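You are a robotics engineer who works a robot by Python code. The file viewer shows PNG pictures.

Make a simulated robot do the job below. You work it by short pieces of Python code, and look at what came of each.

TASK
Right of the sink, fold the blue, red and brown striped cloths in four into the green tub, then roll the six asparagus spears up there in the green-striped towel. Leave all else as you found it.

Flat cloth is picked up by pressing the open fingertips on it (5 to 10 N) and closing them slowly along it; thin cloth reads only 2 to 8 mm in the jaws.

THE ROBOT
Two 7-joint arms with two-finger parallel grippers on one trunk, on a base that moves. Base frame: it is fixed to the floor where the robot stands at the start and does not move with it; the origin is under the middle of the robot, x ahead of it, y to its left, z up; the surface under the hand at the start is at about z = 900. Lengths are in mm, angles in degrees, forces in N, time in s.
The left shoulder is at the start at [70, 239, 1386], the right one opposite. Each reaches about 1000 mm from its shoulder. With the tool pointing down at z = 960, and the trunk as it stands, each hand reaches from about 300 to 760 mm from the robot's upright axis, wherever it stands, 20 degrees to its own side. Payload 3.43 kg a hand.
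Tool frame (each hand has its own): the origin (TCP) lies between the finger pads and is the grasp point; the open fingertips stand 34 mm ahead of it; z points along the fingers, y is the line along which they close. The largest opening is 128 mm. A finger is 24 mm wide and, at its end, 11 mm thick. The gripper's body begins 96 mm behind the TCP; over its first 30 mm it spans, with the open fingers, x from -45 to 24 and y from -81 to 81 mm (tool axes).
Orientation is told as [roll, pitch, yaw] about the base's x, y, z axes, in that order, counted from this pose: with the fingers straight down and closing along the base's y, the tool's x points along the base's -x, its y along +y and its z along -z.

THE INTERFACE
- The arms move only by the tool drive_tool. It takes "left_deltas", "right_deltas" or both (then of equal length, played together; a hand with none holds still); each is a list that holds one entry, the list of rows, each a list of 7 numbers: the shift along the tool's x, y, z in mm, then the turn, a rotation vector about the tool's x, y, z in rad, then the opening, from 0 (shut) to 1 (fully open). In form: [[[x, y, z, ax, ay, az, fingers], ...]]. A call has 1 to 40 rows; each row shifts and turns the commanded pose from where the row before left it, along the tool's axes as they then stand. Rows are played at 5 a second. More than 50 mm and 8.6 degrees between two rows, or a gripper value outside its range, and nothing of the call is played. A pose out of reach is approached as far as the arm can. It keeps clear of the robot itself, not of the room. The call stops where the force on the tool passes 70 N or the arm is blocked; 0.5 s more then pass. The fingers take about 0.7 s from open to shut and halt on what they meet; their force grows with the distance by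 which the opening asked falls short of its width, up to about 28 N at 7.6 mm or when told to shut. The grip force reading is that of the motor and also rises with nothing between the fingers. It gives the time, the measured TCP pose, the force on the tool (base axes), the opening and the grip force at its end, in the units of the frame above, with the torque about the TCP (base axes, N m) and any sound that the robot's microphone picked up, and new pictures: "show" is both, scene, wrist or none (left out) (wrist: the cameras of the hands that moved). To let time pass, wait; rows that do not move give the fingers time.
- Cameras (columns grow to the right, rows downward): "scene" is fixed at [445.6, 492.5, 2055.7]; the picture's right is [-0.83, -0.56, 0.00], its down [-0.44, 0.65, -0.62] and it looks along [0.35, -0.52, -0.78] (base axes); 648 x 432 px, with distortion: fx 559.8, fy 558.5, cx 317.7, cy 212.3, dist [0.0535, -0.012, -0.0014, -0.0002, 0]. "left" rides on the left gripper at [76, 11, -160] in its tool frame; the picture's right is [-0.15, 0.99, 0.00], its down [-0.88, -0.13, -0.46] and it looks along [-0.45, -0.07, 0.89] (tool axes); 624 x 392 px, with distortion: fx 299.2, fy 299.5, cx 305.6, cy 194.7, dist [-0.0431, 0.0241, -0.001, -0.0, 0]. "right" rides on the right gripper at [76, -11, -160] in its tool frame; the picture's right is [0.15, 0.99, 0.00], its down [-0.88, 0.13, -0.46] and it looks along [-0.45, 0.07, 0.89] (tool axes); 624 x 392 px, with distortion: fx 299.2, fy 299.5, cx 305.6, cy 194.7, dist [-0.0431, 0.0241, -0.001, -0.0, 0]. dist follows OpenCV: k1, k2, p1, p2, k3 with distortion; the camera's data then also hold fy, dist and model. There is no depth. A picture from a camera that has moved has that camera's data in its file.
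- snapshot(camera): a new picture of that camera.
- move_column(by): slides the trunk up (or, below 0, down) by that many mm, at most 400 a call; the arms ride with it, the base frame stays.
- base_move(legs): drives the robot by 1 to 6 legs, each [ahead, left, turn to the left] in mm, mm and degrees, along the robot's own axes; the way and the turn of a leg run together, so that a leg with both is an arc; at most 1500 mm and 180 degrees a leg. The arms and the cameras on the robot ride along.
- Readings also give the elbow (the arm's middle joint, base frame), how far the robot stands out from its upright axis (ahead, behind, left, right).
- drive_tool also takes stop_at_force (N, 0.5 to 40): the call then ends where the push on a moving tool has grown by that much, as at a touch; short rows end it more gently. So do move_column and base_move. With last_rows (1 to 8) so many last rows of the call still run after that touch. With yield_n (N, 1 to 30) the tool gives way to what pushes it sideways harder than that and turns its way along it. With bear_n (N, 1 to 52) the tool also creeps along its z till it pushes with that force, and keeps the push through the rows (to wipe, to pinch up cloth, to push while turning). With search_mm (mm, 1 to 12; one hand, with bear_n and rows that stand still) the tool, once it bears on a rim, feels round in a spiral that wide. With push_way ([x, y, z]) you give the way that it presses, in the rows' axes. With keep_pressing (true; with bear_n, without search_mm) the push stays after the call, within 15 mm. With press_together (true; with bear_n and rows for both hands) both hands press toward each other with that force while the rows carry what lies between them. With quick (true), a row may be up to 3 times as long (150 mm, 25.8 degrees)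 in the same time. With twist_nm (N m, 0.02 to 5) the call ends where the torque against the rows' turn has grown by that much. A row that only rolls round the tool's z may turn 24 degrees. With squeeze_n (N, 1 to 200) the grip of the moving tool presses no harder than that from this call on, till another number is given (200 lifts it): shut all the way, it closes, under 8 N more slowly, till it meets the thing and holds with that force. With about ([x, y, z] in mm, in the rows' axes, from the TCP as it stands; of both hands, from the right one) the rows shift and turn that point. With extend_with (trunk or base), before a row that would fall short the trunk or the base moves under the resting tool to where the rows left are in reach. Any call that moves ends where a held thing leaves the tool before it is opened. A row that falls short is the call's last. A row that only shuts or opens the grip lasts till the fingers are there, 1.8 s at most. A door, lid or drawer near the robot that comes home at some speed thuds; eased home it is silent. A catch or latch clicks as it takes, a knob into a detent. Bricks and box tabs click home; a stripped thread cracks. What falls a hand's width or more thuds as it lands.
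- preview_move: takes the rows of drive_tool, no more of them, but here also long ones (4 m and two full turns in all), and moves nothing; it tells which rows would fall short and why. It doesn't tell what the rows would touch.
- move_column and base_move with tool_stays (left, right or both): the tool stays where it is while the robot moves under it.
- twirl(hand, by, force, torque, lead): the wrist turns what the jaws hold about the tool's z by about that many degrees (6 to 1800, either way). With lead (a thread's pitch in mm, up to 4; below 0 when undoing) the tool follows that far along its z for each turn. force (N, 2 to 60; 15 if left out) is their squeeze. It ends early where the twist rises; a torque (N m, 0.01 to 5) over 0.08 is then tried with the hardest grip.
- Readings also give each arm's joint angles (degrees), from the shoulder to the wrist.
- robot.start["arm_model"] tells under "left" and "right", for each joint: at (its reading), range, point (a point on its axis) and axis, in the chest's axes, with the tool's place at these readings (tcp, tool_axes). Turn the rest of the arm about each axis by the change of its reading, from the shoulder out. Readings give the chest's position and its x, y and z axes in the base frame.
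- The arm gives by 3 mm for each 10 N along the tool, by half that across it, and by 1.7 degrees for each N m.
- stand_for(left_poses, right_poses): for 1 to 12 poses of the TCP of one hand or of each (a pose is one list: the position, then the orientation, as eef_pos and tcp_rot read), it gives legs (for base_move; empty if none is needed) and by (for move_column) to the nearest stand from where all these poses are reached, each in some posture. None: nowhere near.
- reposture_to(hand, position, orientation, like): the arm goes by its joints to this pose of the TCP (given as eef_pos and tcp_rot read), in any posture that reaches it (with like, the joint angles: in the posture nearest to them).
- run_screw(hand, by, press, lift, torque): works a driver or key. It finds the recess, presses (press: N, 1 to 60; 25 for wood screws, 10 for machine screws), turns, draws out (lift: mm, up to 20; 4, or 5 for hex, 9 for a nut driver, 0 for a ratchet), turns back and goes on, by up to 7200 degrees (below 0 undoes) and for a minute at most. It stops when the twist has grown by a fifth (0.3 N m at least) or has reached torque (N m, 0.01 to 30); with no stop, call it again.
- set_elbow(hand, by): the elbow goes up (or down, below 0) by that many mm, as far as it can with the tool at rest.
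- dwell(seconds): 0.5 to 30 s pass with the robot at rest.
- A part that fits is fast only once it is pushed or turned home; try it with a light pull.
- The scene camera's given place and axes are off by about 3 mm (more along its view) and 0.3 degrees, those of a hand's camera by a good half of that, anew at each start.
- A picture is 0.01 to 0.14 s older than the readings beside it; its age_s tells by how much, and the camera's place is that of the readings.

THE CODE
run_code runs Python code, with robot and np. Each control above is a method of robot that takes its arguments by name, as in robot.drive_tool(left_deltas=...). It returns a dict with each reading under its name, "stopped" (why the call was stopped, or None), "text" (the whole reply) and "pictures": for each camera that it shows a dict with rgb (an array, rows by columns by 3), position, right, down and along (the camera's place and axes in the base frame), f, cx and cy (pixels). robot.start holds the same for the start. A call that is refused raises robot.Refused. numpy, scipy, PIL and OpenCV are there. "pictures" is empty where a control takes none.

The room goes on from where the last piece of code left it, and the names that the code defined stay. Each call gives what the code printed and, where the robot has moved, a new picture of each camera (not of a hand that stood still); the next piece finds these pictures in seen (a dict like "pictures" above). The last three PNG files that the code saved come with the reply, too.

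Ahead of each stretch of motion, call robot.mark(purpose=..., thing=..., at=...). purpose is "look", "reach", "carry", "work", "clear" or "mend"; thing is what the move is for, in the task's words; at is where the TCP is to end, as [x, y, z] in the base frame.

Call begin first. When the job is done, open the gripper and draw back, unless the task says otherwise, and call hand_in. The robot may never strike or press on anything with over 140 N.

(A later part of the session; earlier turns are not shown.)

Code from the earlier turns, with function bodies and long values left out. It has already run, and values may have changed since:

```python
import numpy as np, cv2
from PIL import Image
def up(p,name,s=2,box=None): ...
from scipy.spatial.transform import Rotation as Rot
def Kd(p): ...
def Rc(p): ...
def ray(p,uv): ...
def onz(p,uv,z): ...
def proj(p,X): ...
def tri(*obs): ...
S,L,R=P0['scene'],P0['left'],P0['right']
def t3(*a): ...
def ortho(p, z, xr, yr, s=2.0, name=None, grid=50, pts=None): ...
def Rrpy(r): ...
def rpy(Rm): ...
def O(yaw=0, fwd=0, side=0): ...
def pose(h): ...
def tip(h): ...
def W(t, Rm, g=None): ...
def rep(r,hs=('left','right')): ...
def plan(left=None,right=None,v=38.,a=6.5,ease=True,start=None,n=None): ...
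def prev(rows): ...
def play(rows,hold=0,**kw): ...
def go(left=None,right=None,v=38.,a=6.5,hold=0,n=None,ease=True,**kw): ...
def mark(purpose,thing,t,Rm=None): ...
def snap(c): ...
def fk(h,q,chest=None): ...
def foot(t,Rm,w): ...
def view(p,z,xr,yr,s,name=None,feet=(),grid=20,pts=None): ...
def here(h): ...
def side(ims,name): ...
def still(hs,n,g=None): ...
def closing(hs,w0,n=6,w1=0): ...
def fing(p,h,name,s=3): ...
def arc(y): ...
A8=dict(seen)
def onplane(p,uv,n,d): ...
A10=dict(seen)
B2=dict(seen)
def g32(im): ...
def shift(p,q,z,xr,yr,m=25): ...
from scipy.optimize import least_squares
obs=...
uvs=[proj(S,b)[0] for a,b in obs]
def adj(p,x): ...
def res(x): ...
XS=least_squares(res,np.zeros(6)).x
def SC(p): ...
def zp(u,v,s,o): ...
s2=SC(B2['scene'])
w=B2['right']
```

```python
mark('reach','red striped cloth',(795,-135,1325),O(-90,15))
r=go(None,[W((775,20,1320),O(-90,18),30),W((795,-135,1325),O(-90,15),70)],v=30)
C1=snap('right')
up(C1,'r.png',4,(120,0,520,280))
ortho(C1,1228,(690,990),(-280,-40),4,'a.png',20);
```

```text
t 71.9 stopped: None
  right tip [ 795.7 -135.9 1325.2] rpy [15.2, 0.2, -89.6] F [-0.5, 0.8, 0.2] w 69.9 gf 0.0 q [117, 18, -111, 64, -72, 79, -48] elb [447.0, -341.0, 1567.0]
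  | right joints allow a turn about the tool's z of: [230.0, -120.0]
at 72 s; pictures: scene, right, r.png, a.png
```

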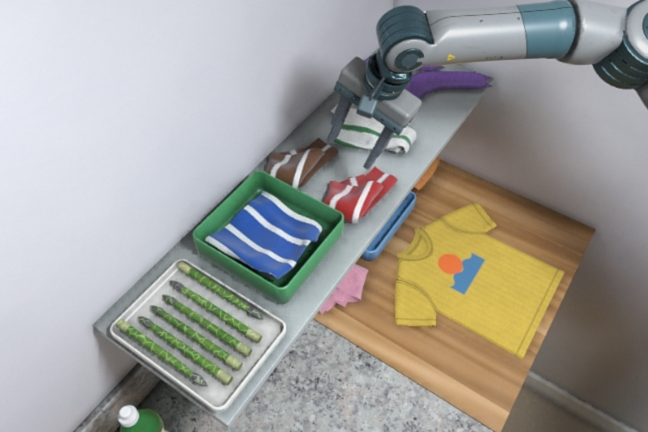

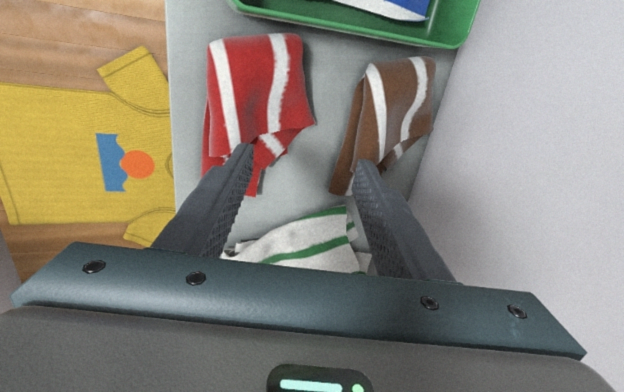

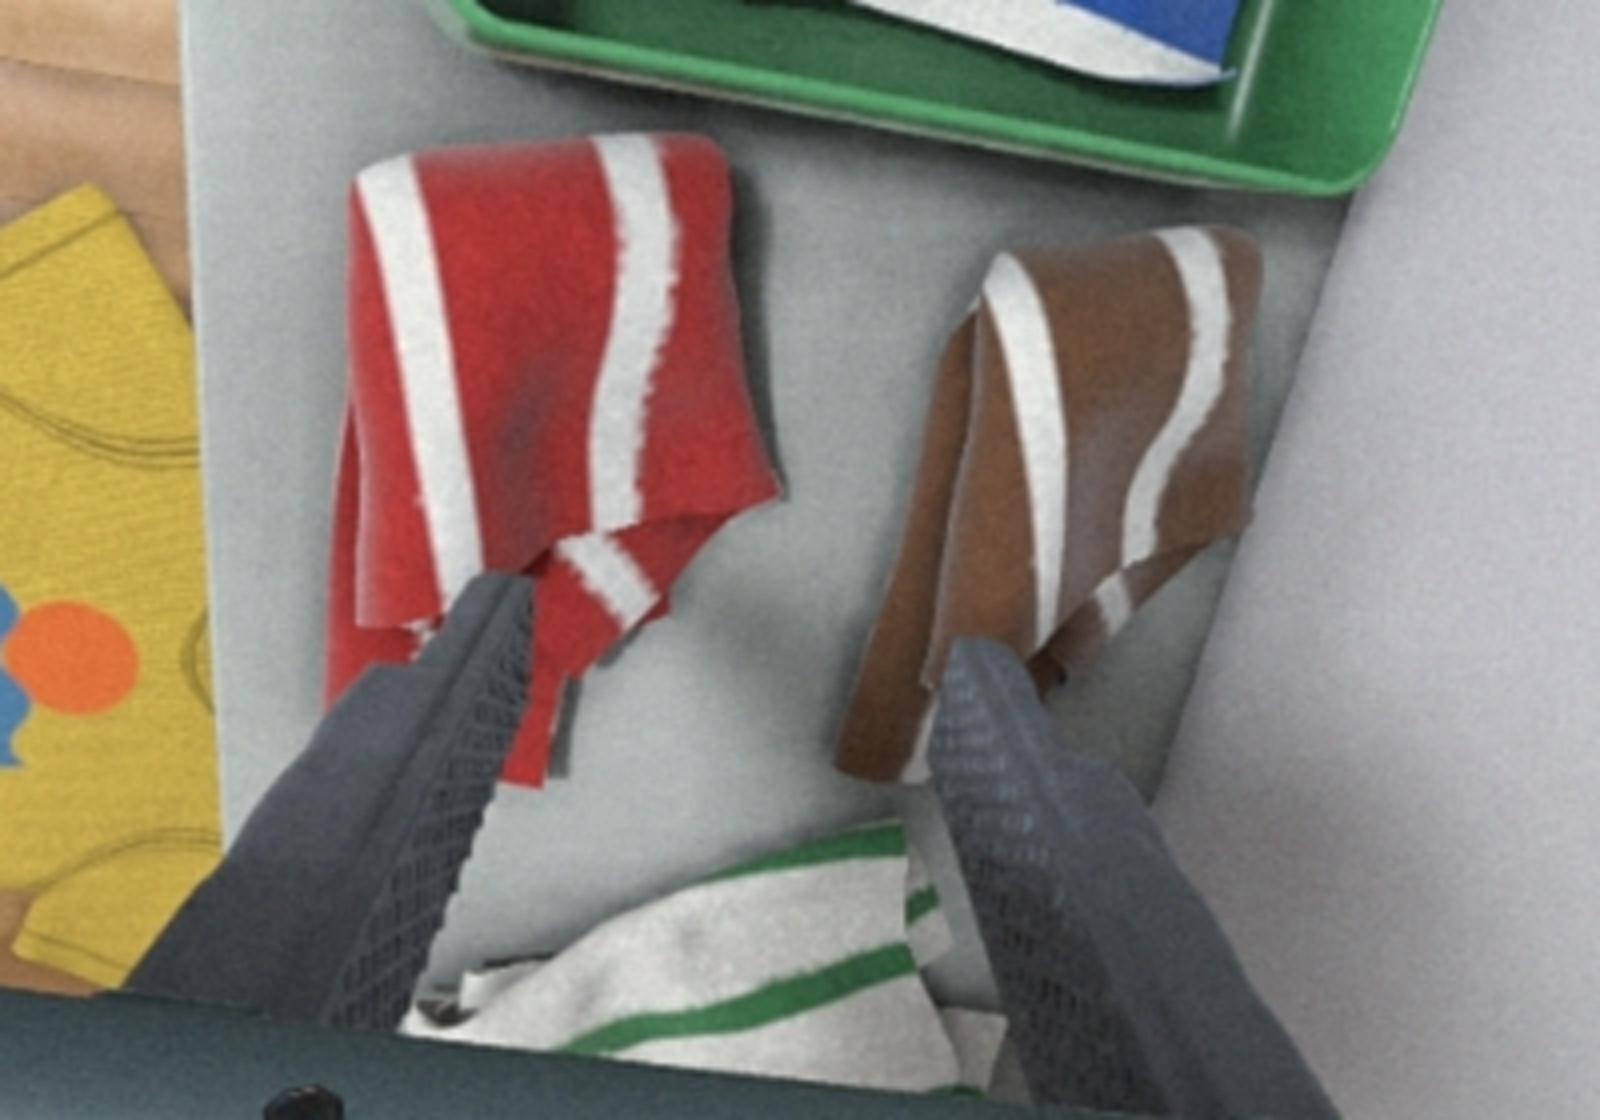

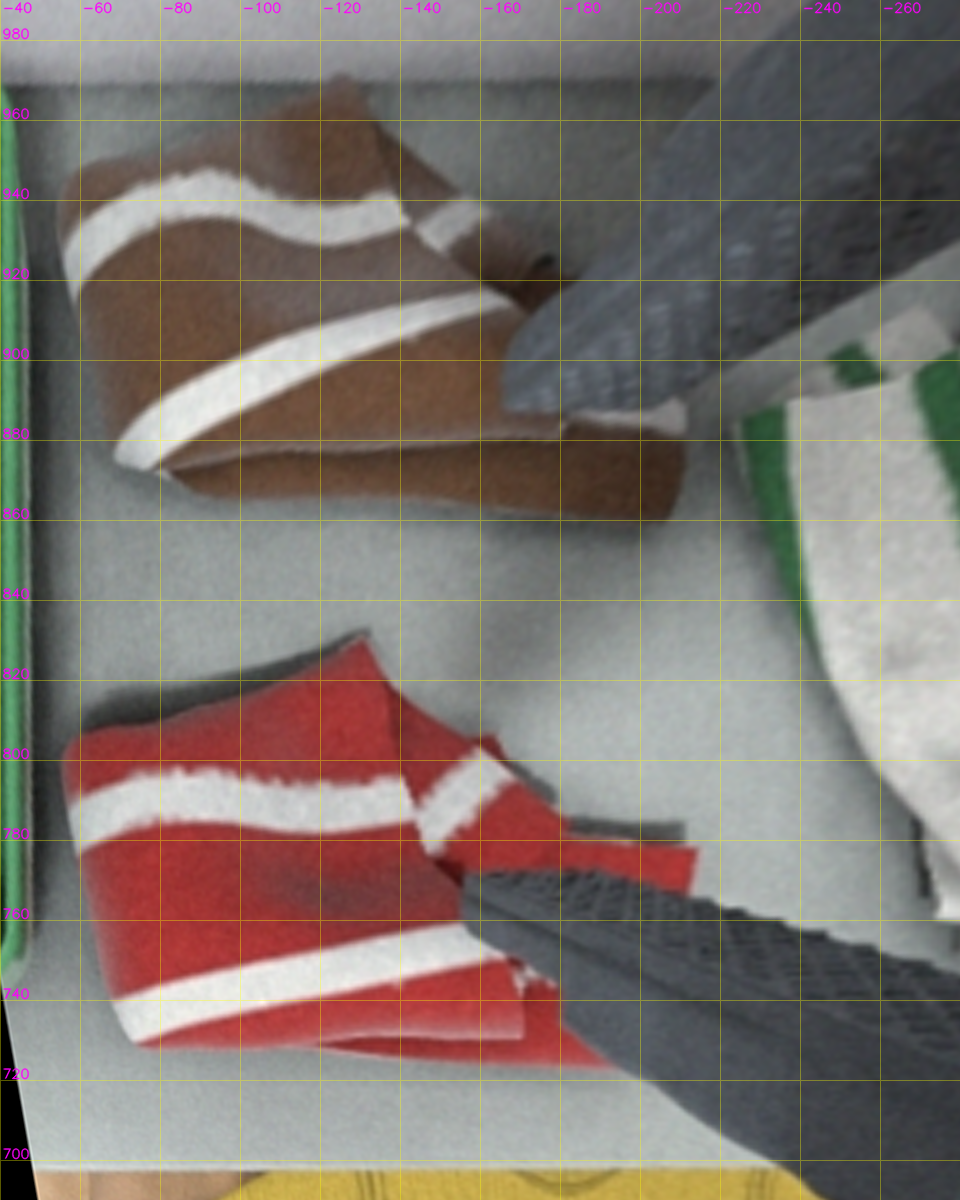

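```python
def enh(p,box,s,name,gam=0.8):
    im=np.asarray(p['rgb']).astype(np.float32)[box[1]:box[3],box[0]:box[2]]
    im=cv2.resize(im,None,fx=s,fy=s,interpolation=cv2.INTER_LANCZOS4)
    im=im+1.0*(im-cv2.GaussianBlur(im,(0,0),2.5*s))
    im=(np.clip(im,0,255)/255)**gam*255
    im=im.astype(np.uint8)
    if name: Image.fromarray(im).save(name)
    return im
# average a few pictures to cut the grain
def snapn(c,n=4):
    ps=[snap(c) for i in range(n)];p=dict(ps[-1]);p['rgb']=np.mean([np.asarray(q['rgb'],float) for q in ps],0).round().astype(np.uint8);return p
C1=snapn('right');C1s=SC(snapn('scene'))
enh(C1,(190,20,450,210),7,'r.png');enh(C1s,(258,130,408,230),12,'s.png')
S1=SC(S)
for n,a,b in [('P1',(755,965),(780,492)),('P2',(1203,815),(543,787)),('topfoldend',(1283,1015),(357,625)),('stripe1end',(950,1005),(617,530)),('under stripe end',(975,925),(638,612)),('brownP1',(160,683),(1250,518)),('brown near end',(832,665),(837,768))]:
    print(n,tri((S1,zp(*a,10,(255,85))),(C1,zp(*b,4,(120,0)))))
```

```text
P1 (array([ 830.5, -130.5, 1227.2]), [0.3, 0.3])
P2 (array([ 777.9, -213.6, 1229. ]), [0.3, 0.3])
topfoldend (array([ 731.2, -163.4, 1246. ]), [0.3, 0.3])
stripe1end (array([ 791.3, -142.2, 1229.3]), [0.8, 0.8])
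under stripe end (array([ 798.8, -162.9, 1229.1]), [0.7, 0.7])
brownP1 (array([ 973.8, -126.3, 1225.1]), [0.6, 0.6])
brown near end (array([ 860.9, -206. , 1229.7]), [0.7, 0.7])
at 72 s; pictures: r.png, s.png
```

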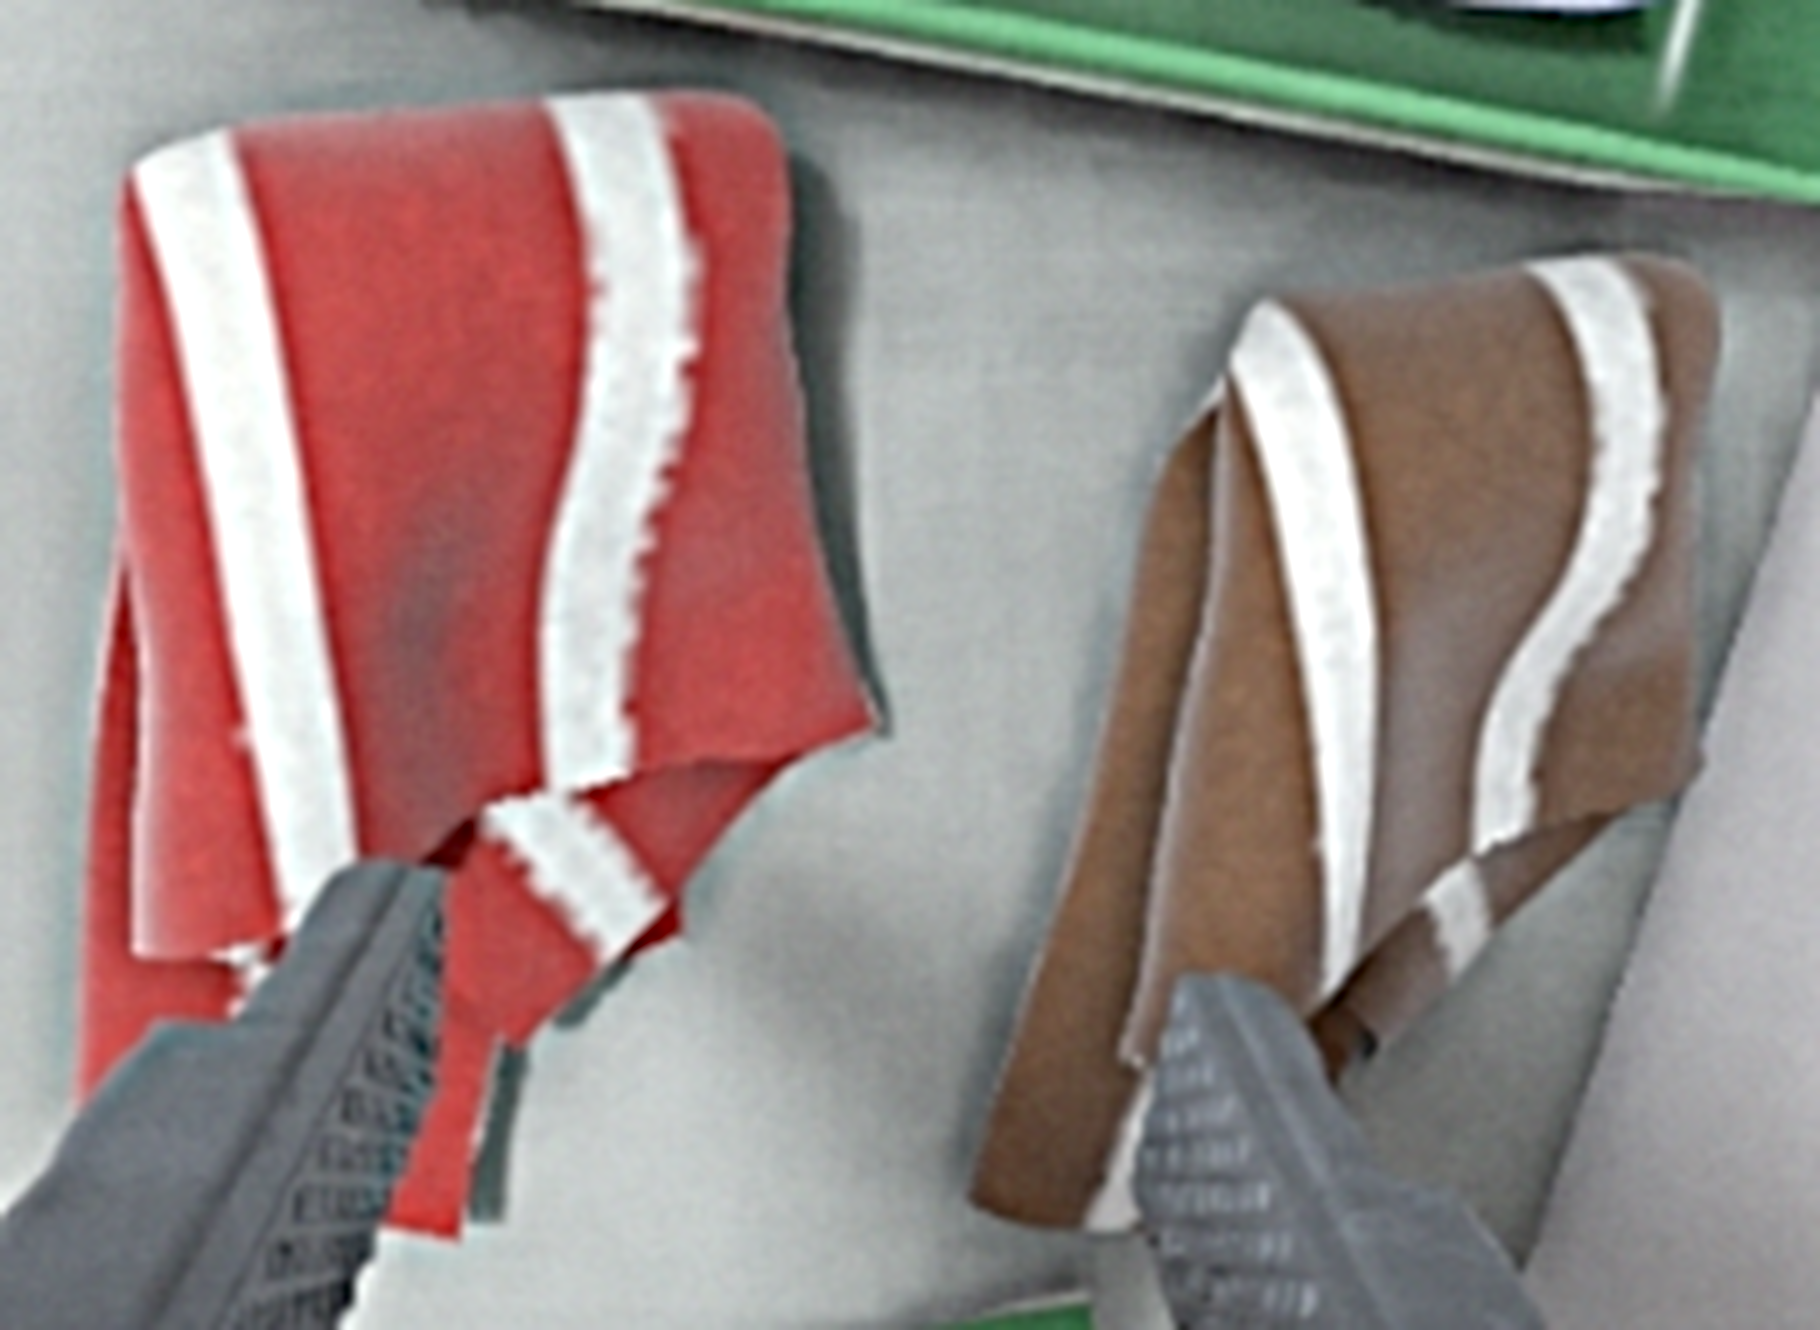

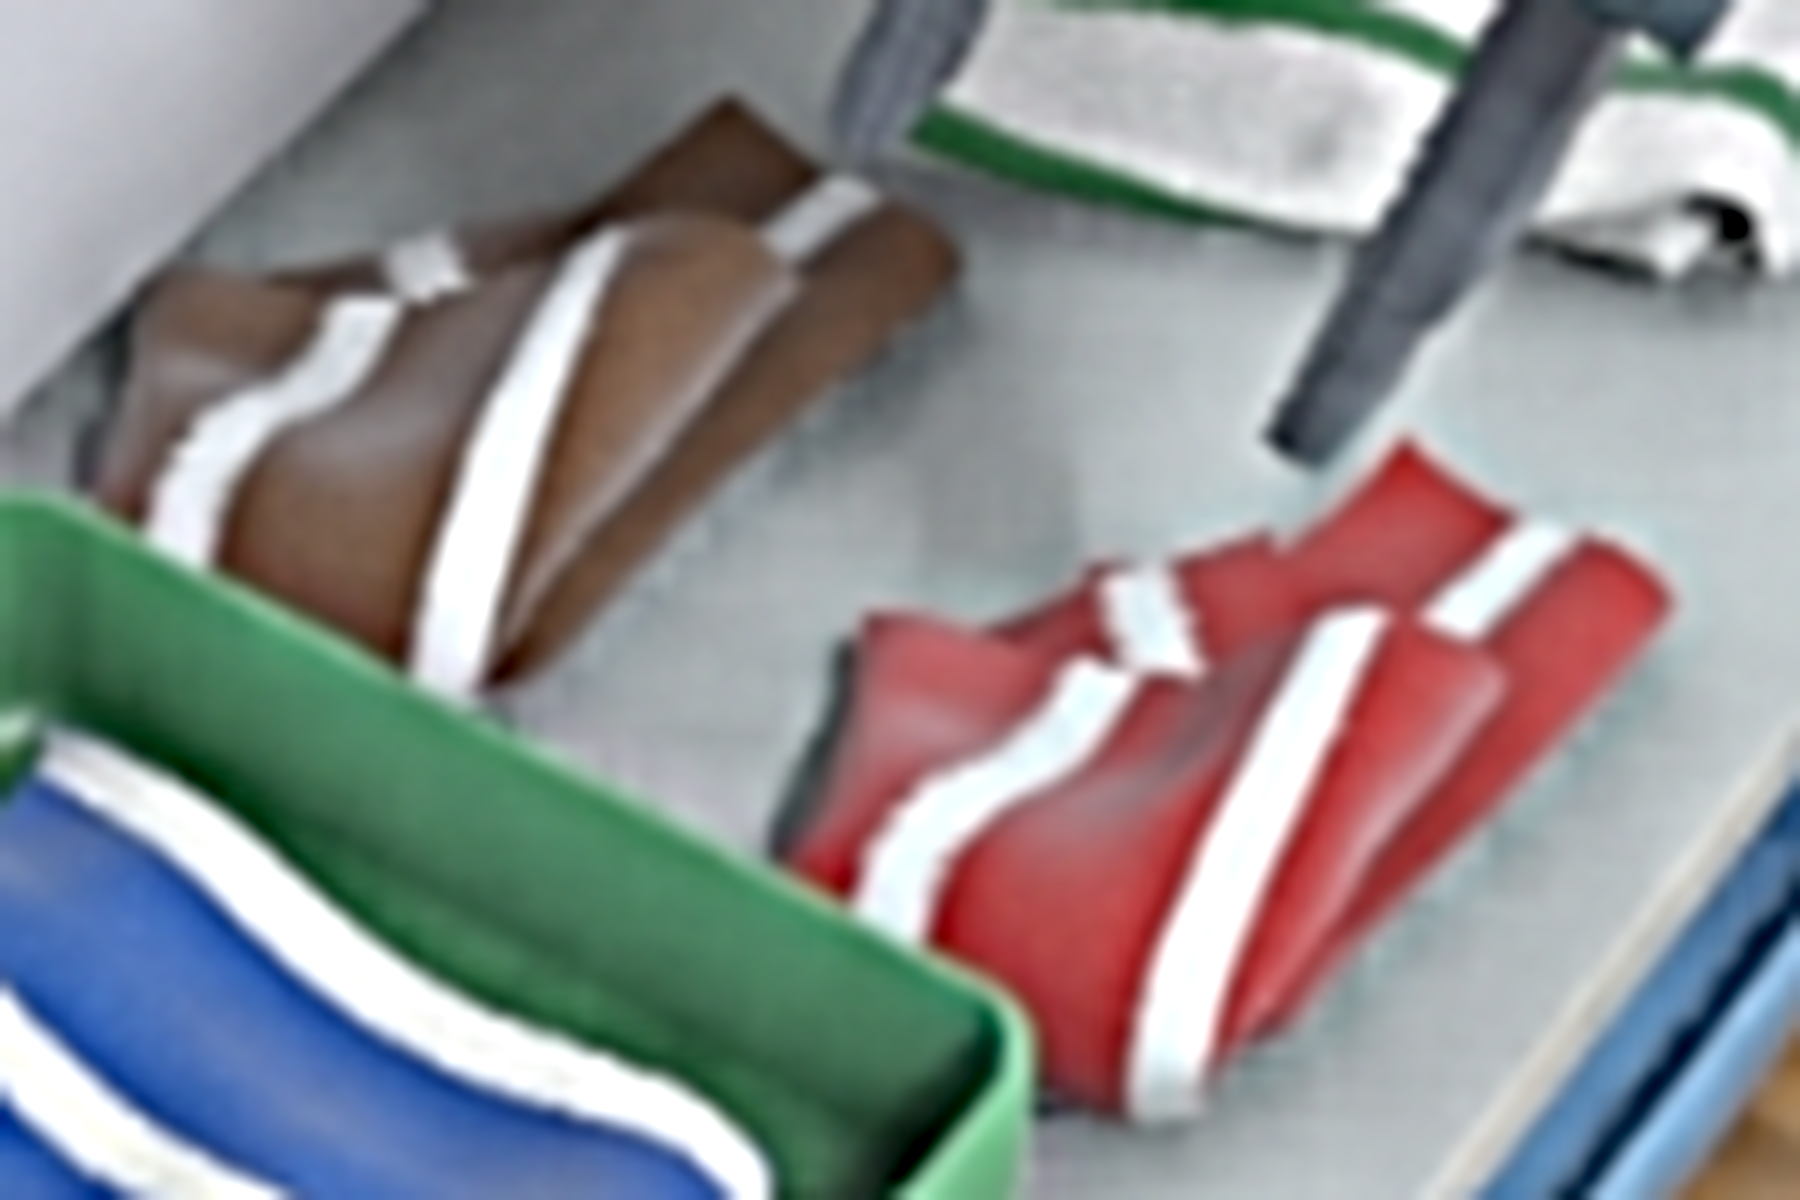

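```python
Q=O(-90,-2)
mark('reach','red striped cloth',(757,-202,1226),Q)
r=go(None,[W((765,-195,1290),O(-90,3),30),W((757,-202,1250),Q,24)],v=22)
C2=snapn('right',3)
a=view(C2,1229,(700,850),(-250,-120),6,None,[here('right')])
side([a,enh(C2,(220,90,400,240),6,None)],'a.png')
print(tri((S1,zp(1203,815,10,(255,85))),(C1,zp(543,787,4,(120,0)))))
```

```text
t 73.7 stopped: None
  right tip [ 756.4 -201.6 1249.8] rpy [-2.2, -0.2, -90.0] F [0.0, -0.1, 0.2] w 25.0 gf 0.1 q [111, 20, -113, 57, -64, 90, -57] elb [460.0, -359.0, 1522.0]
  | right joints allow a turn about the tool's z of: [240.0, -110.0]
(array([ 777.9, -213.6, 1229. ]), [0.3, 0.3])
at 74 s; pictures: scene, right, a.png
```

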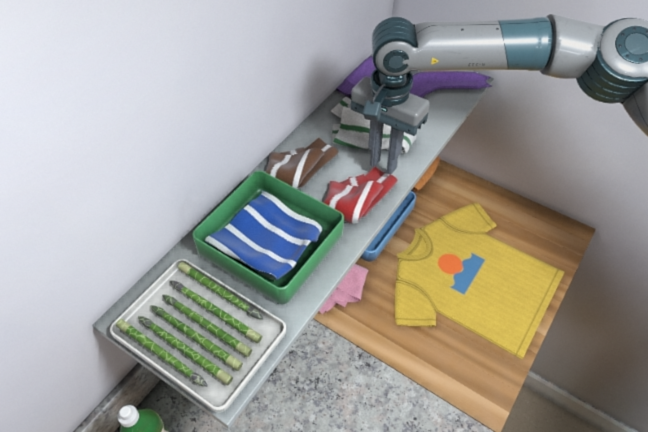

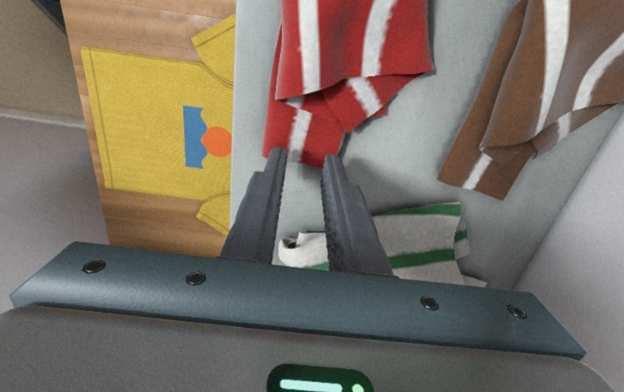

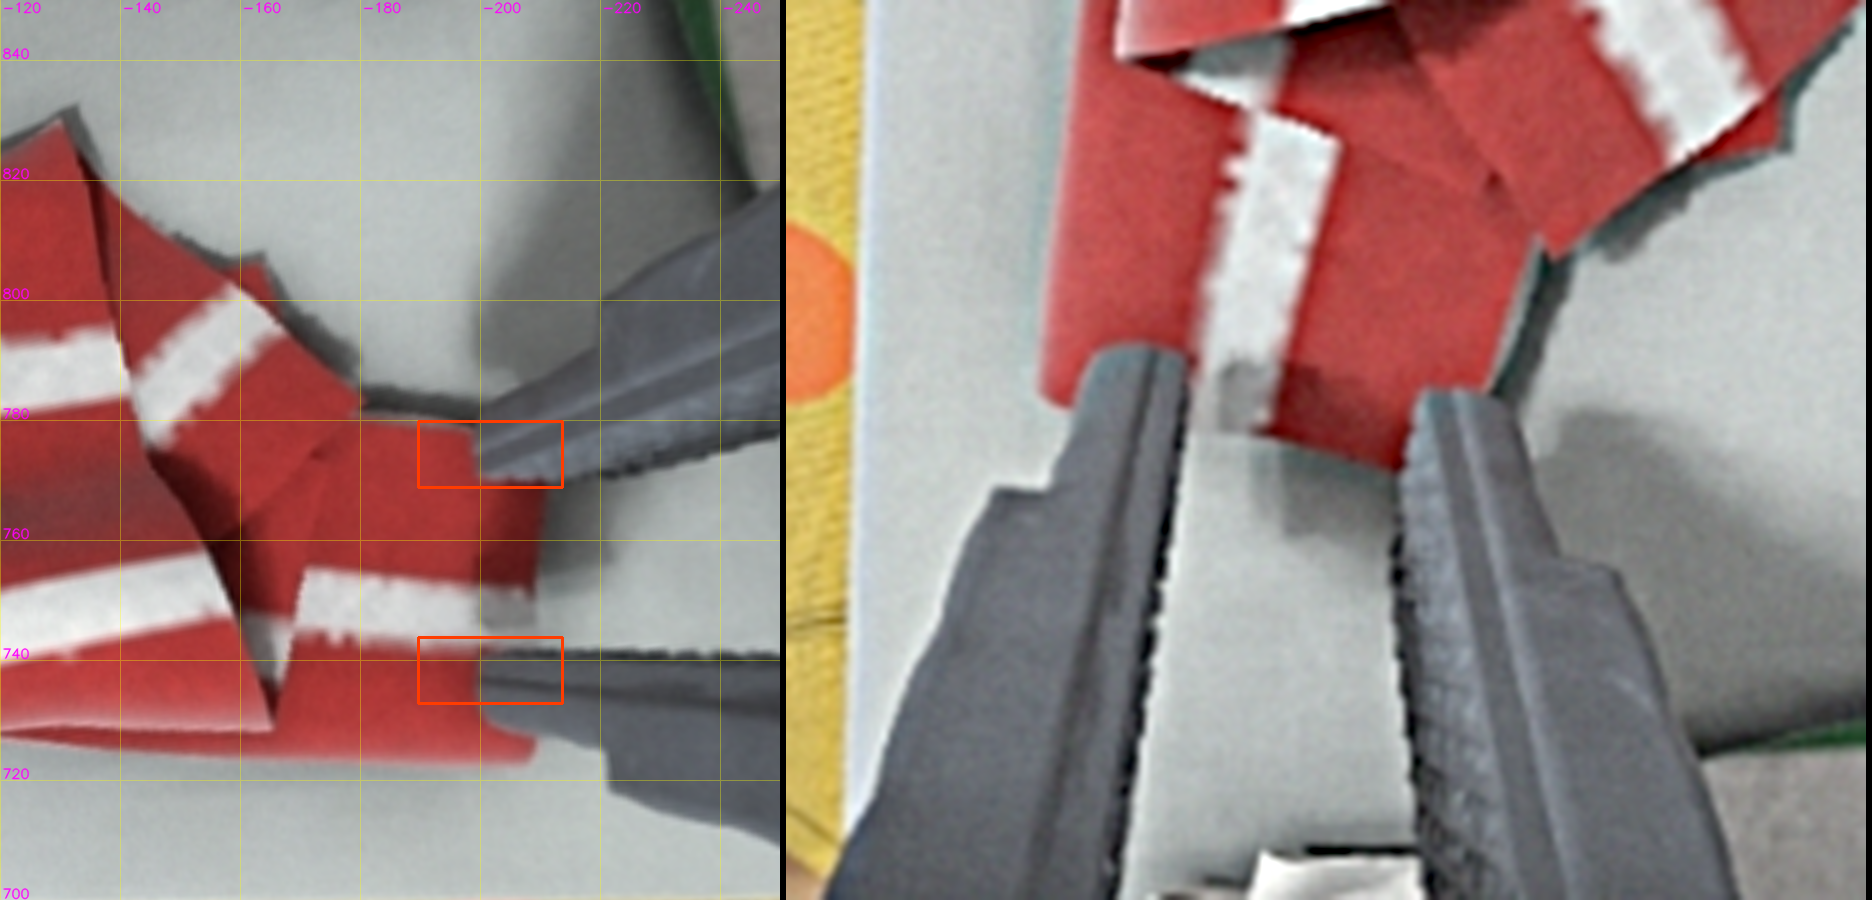

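```python
r=go(None,[W((757,-199,1232),Q,24)],v=12)
r=play(still(('right',),5),bear_n=7)
```

```text
t 75.3 stopped: None
  right tip [ 757.1 -199.4 1232.5] rpy [-1.8, 0.0, -90.0] F [0.5, 0.0, -0.4] w 23.9 gf 0.1 q [110, 21, -113, 59, -65, 88, -56] elb [462.0, -362.0, 1514.0]
  | right joints allow a turn about the tool's z of: [240.0, -110.0]
t 76.6 stopped: None
  right tip [ 756.6 -199.  1221.9] rpy [-1.6, 0.0, -90.1] F [0.7, -0.4, 6.0] w 24.2 gf 0.0 q [109, 21, -113, 60, -66, 86, -56] elb [463.0, -365.0, 1509.0]
  | left_mean force: [0.92, 0.26, -1.22]
  | right_mean force: [0.18, -0.09, 1.2]
  | right joints allow a turn about the tool's z of: [240.0, -110.0]
at 77 s; pictures: scene, right
```

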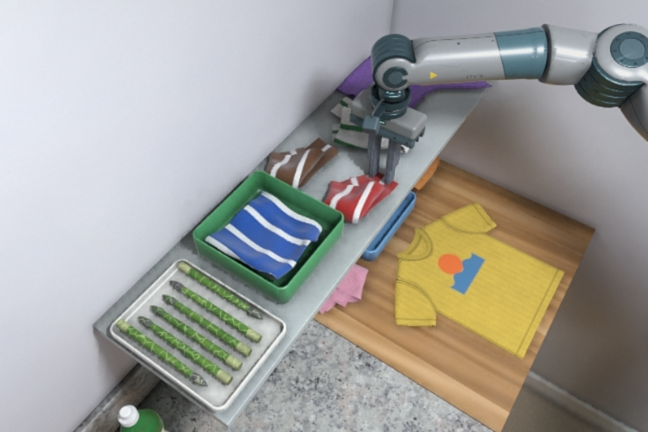

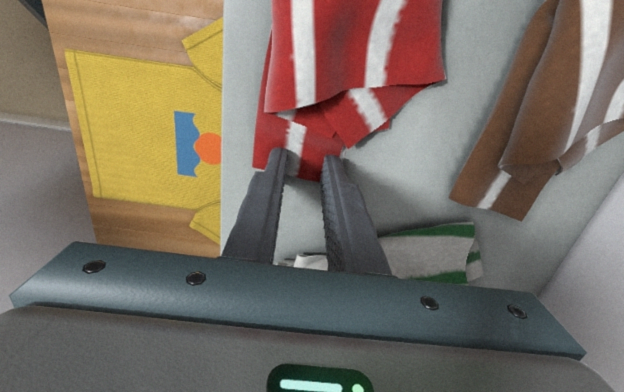

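```python
mark('carry','red striped cloth',(560,60,1400))
r=play({'right':[z_+[g/128] for z_,g in zip([[0]*6]*4,(19,13,0,0))]},bear_n=7)
r=go(None,[W((752,-202,1275),Q,0)],v=14)
enh(snapn('right',2),(160,0,480,260),5,'r.png');enh(snapn('scene',2),(300,130,420,235),10,'s.png');
```

```text
t 78.4 stopped: None
  right tip [ 756.2 -198.9 1221.9] rpy [-1.9, 0.2, -90.2] F [-0.3, -0.9, 7.2] w 2.3 gf 27.9 q [109, 21, -113, 59, -66, 87, -56] elb [464.0, -364.0, 1508.0]
  | left_mean force: [0.91, 0.24, -1.22]
  | right_mean force: [0.26, -0.7, 7.28]
  | right joints allow a turn about the tool's z of: [240.0, -110.0]
t 80.0 stopped: None
  right tip [ 752.2 -201.6 1272. ] rpy [-2.0, 0.1, -90.2] F [0.3, 0.2, -0.3] w 2.3 gf 28.0 q [112, 21, -112, 57, -64, 92, -57] elb [456.0, -362.0, 1531.0]
  | right joints allow a turn about the tool's z of: [240.0, -110.0]
at 80 s; pictures: scene, right, r.png, s.png
```

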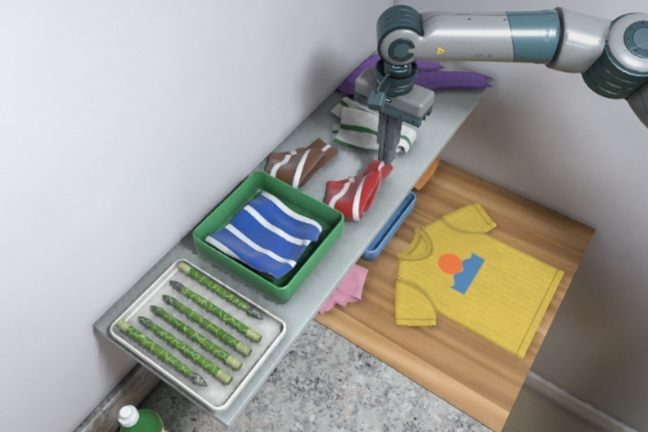

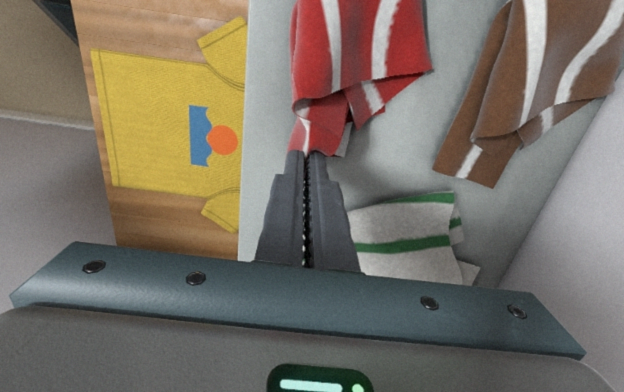

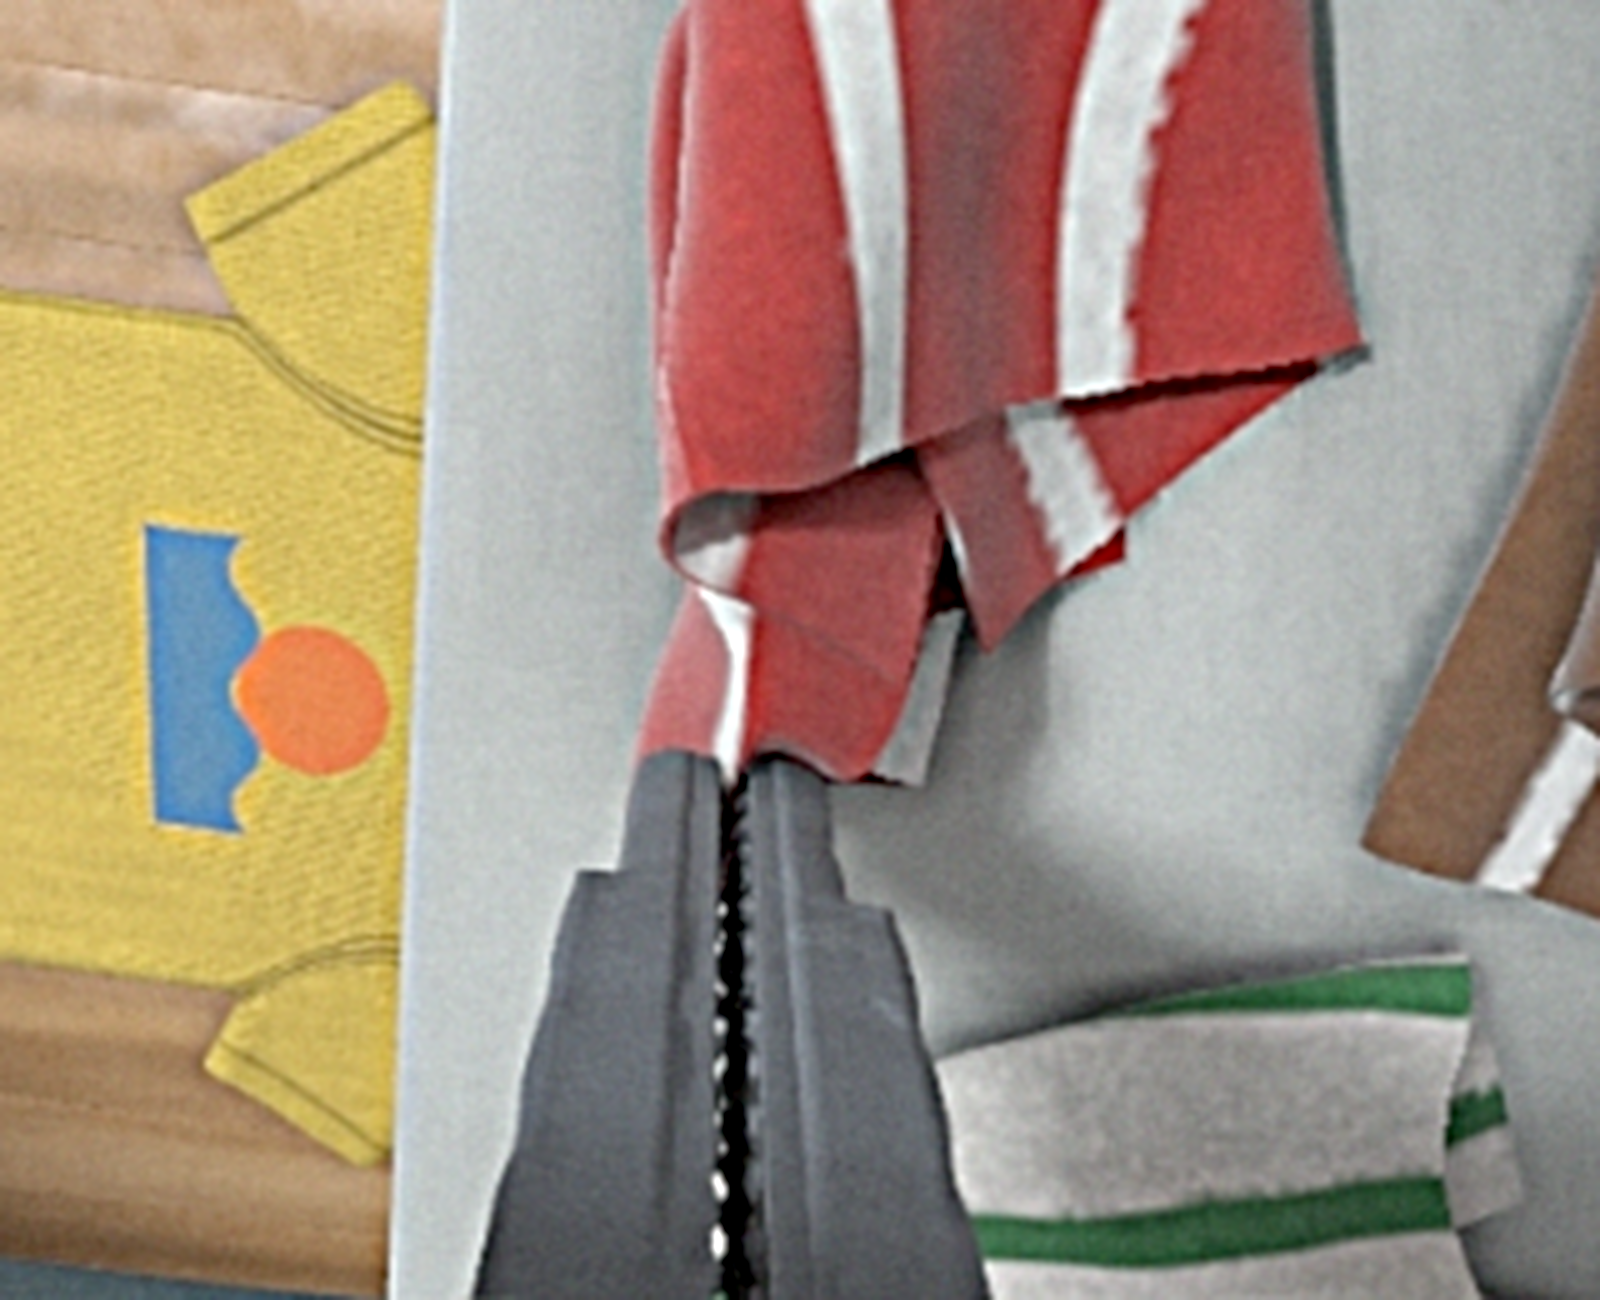

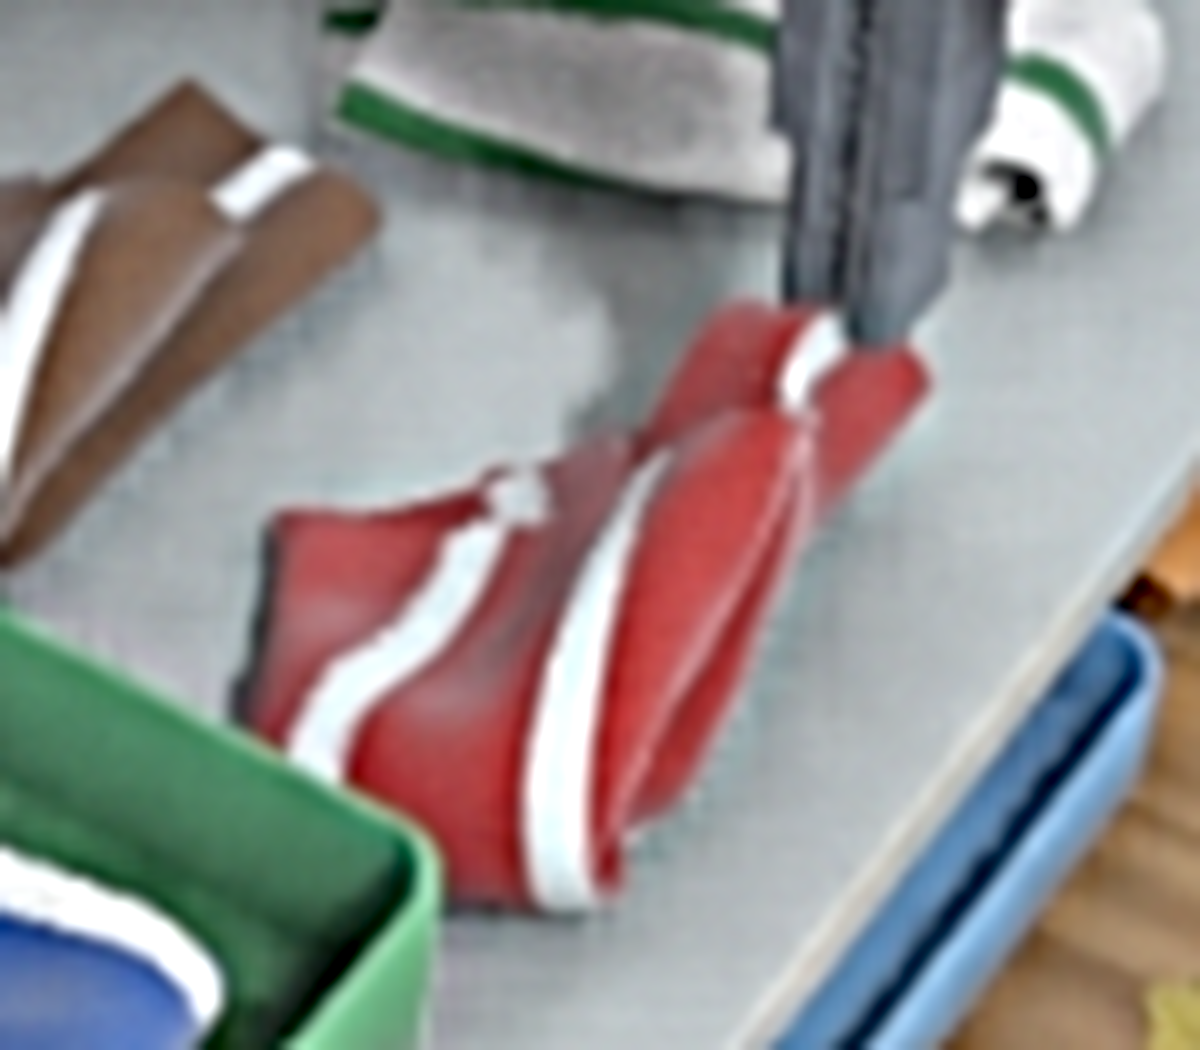

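```python
QL=O(-90,0,-62)
wl=[W((535,425,1110),O(-90,0,-35),70),W((525,425,1140),O(-90,0,-48),70),W((515,420,1170),QL,70)]
wr=[W((715,-195,1350),O(-90,0),0),W((590,-130,1400),O(-90,0),0),W((520,70,1390),O(-90,0),0)]
rows=plan(wl,wr,v=28);prev(rows)
r=play(rows,hold=3)
```

```text
rows 18 every row is in reach
t 84.3 stopped: None
  left tip [ 515.2  419.7 1170.6] rpy [-0.2, -61.8, -89.7] F [3.0, 0.1, -2.8] w 70.2 gf 0.0 q [76, 79, -86, 85, 151, -80, -97] elb [178.0, 654.0, 1363.0]
  right tip [ 518.9   69.  1388.5] rpy [-0.1, -0.1, -89.7] F [-0.1, 0.1, -0.4] w 2.3 gf 27.9 q [130, 6, -103, 87, -49, 86, -16] elb [401.0, -253.0, 1662.0]
  | left_mean force: [2.64, -0.08, -2.83]
  | right_mean force: [0.08, -0.24, -0.23]
  | left joints allow a turn about the tool's z of: [80.0, -280.0]
  | right joints allow a turn about the tool's z of: [220.0, -170.0]
at 84 s; pictures: scene, right, left
```

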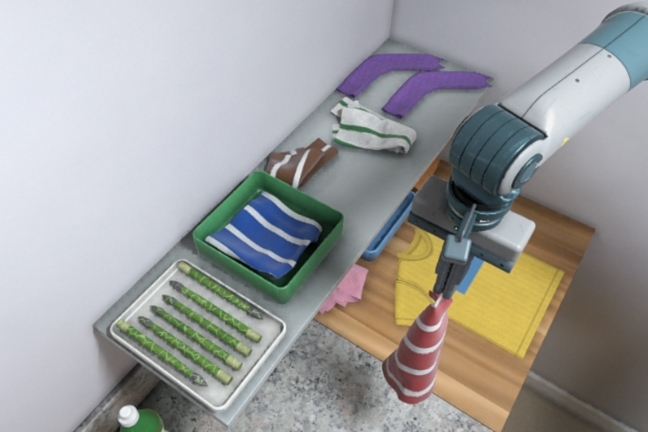

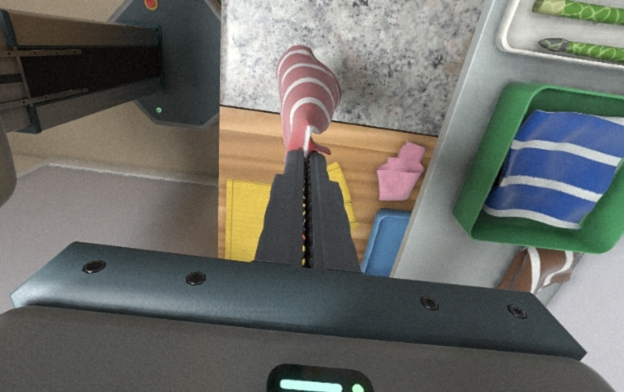

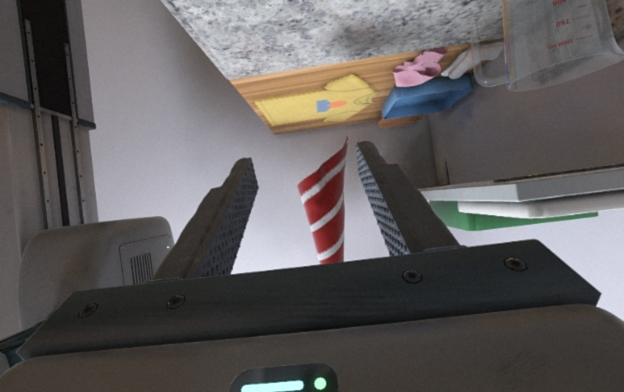

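```python
D1={c:snapn(c,3) for c in('scene','left','right')};D1['scene']=SC(D1['scene'])
a=enh(D1['scene'],(365,270,475,420),8,None);b=enh(D1['left'],(280,125,370,275),8,None);
side([a,b],'a.png')
enh(D1['right'],(260,30,360,170),8,'r.png');
```

```text
at 89 s; pictures: a.png, r.png
```

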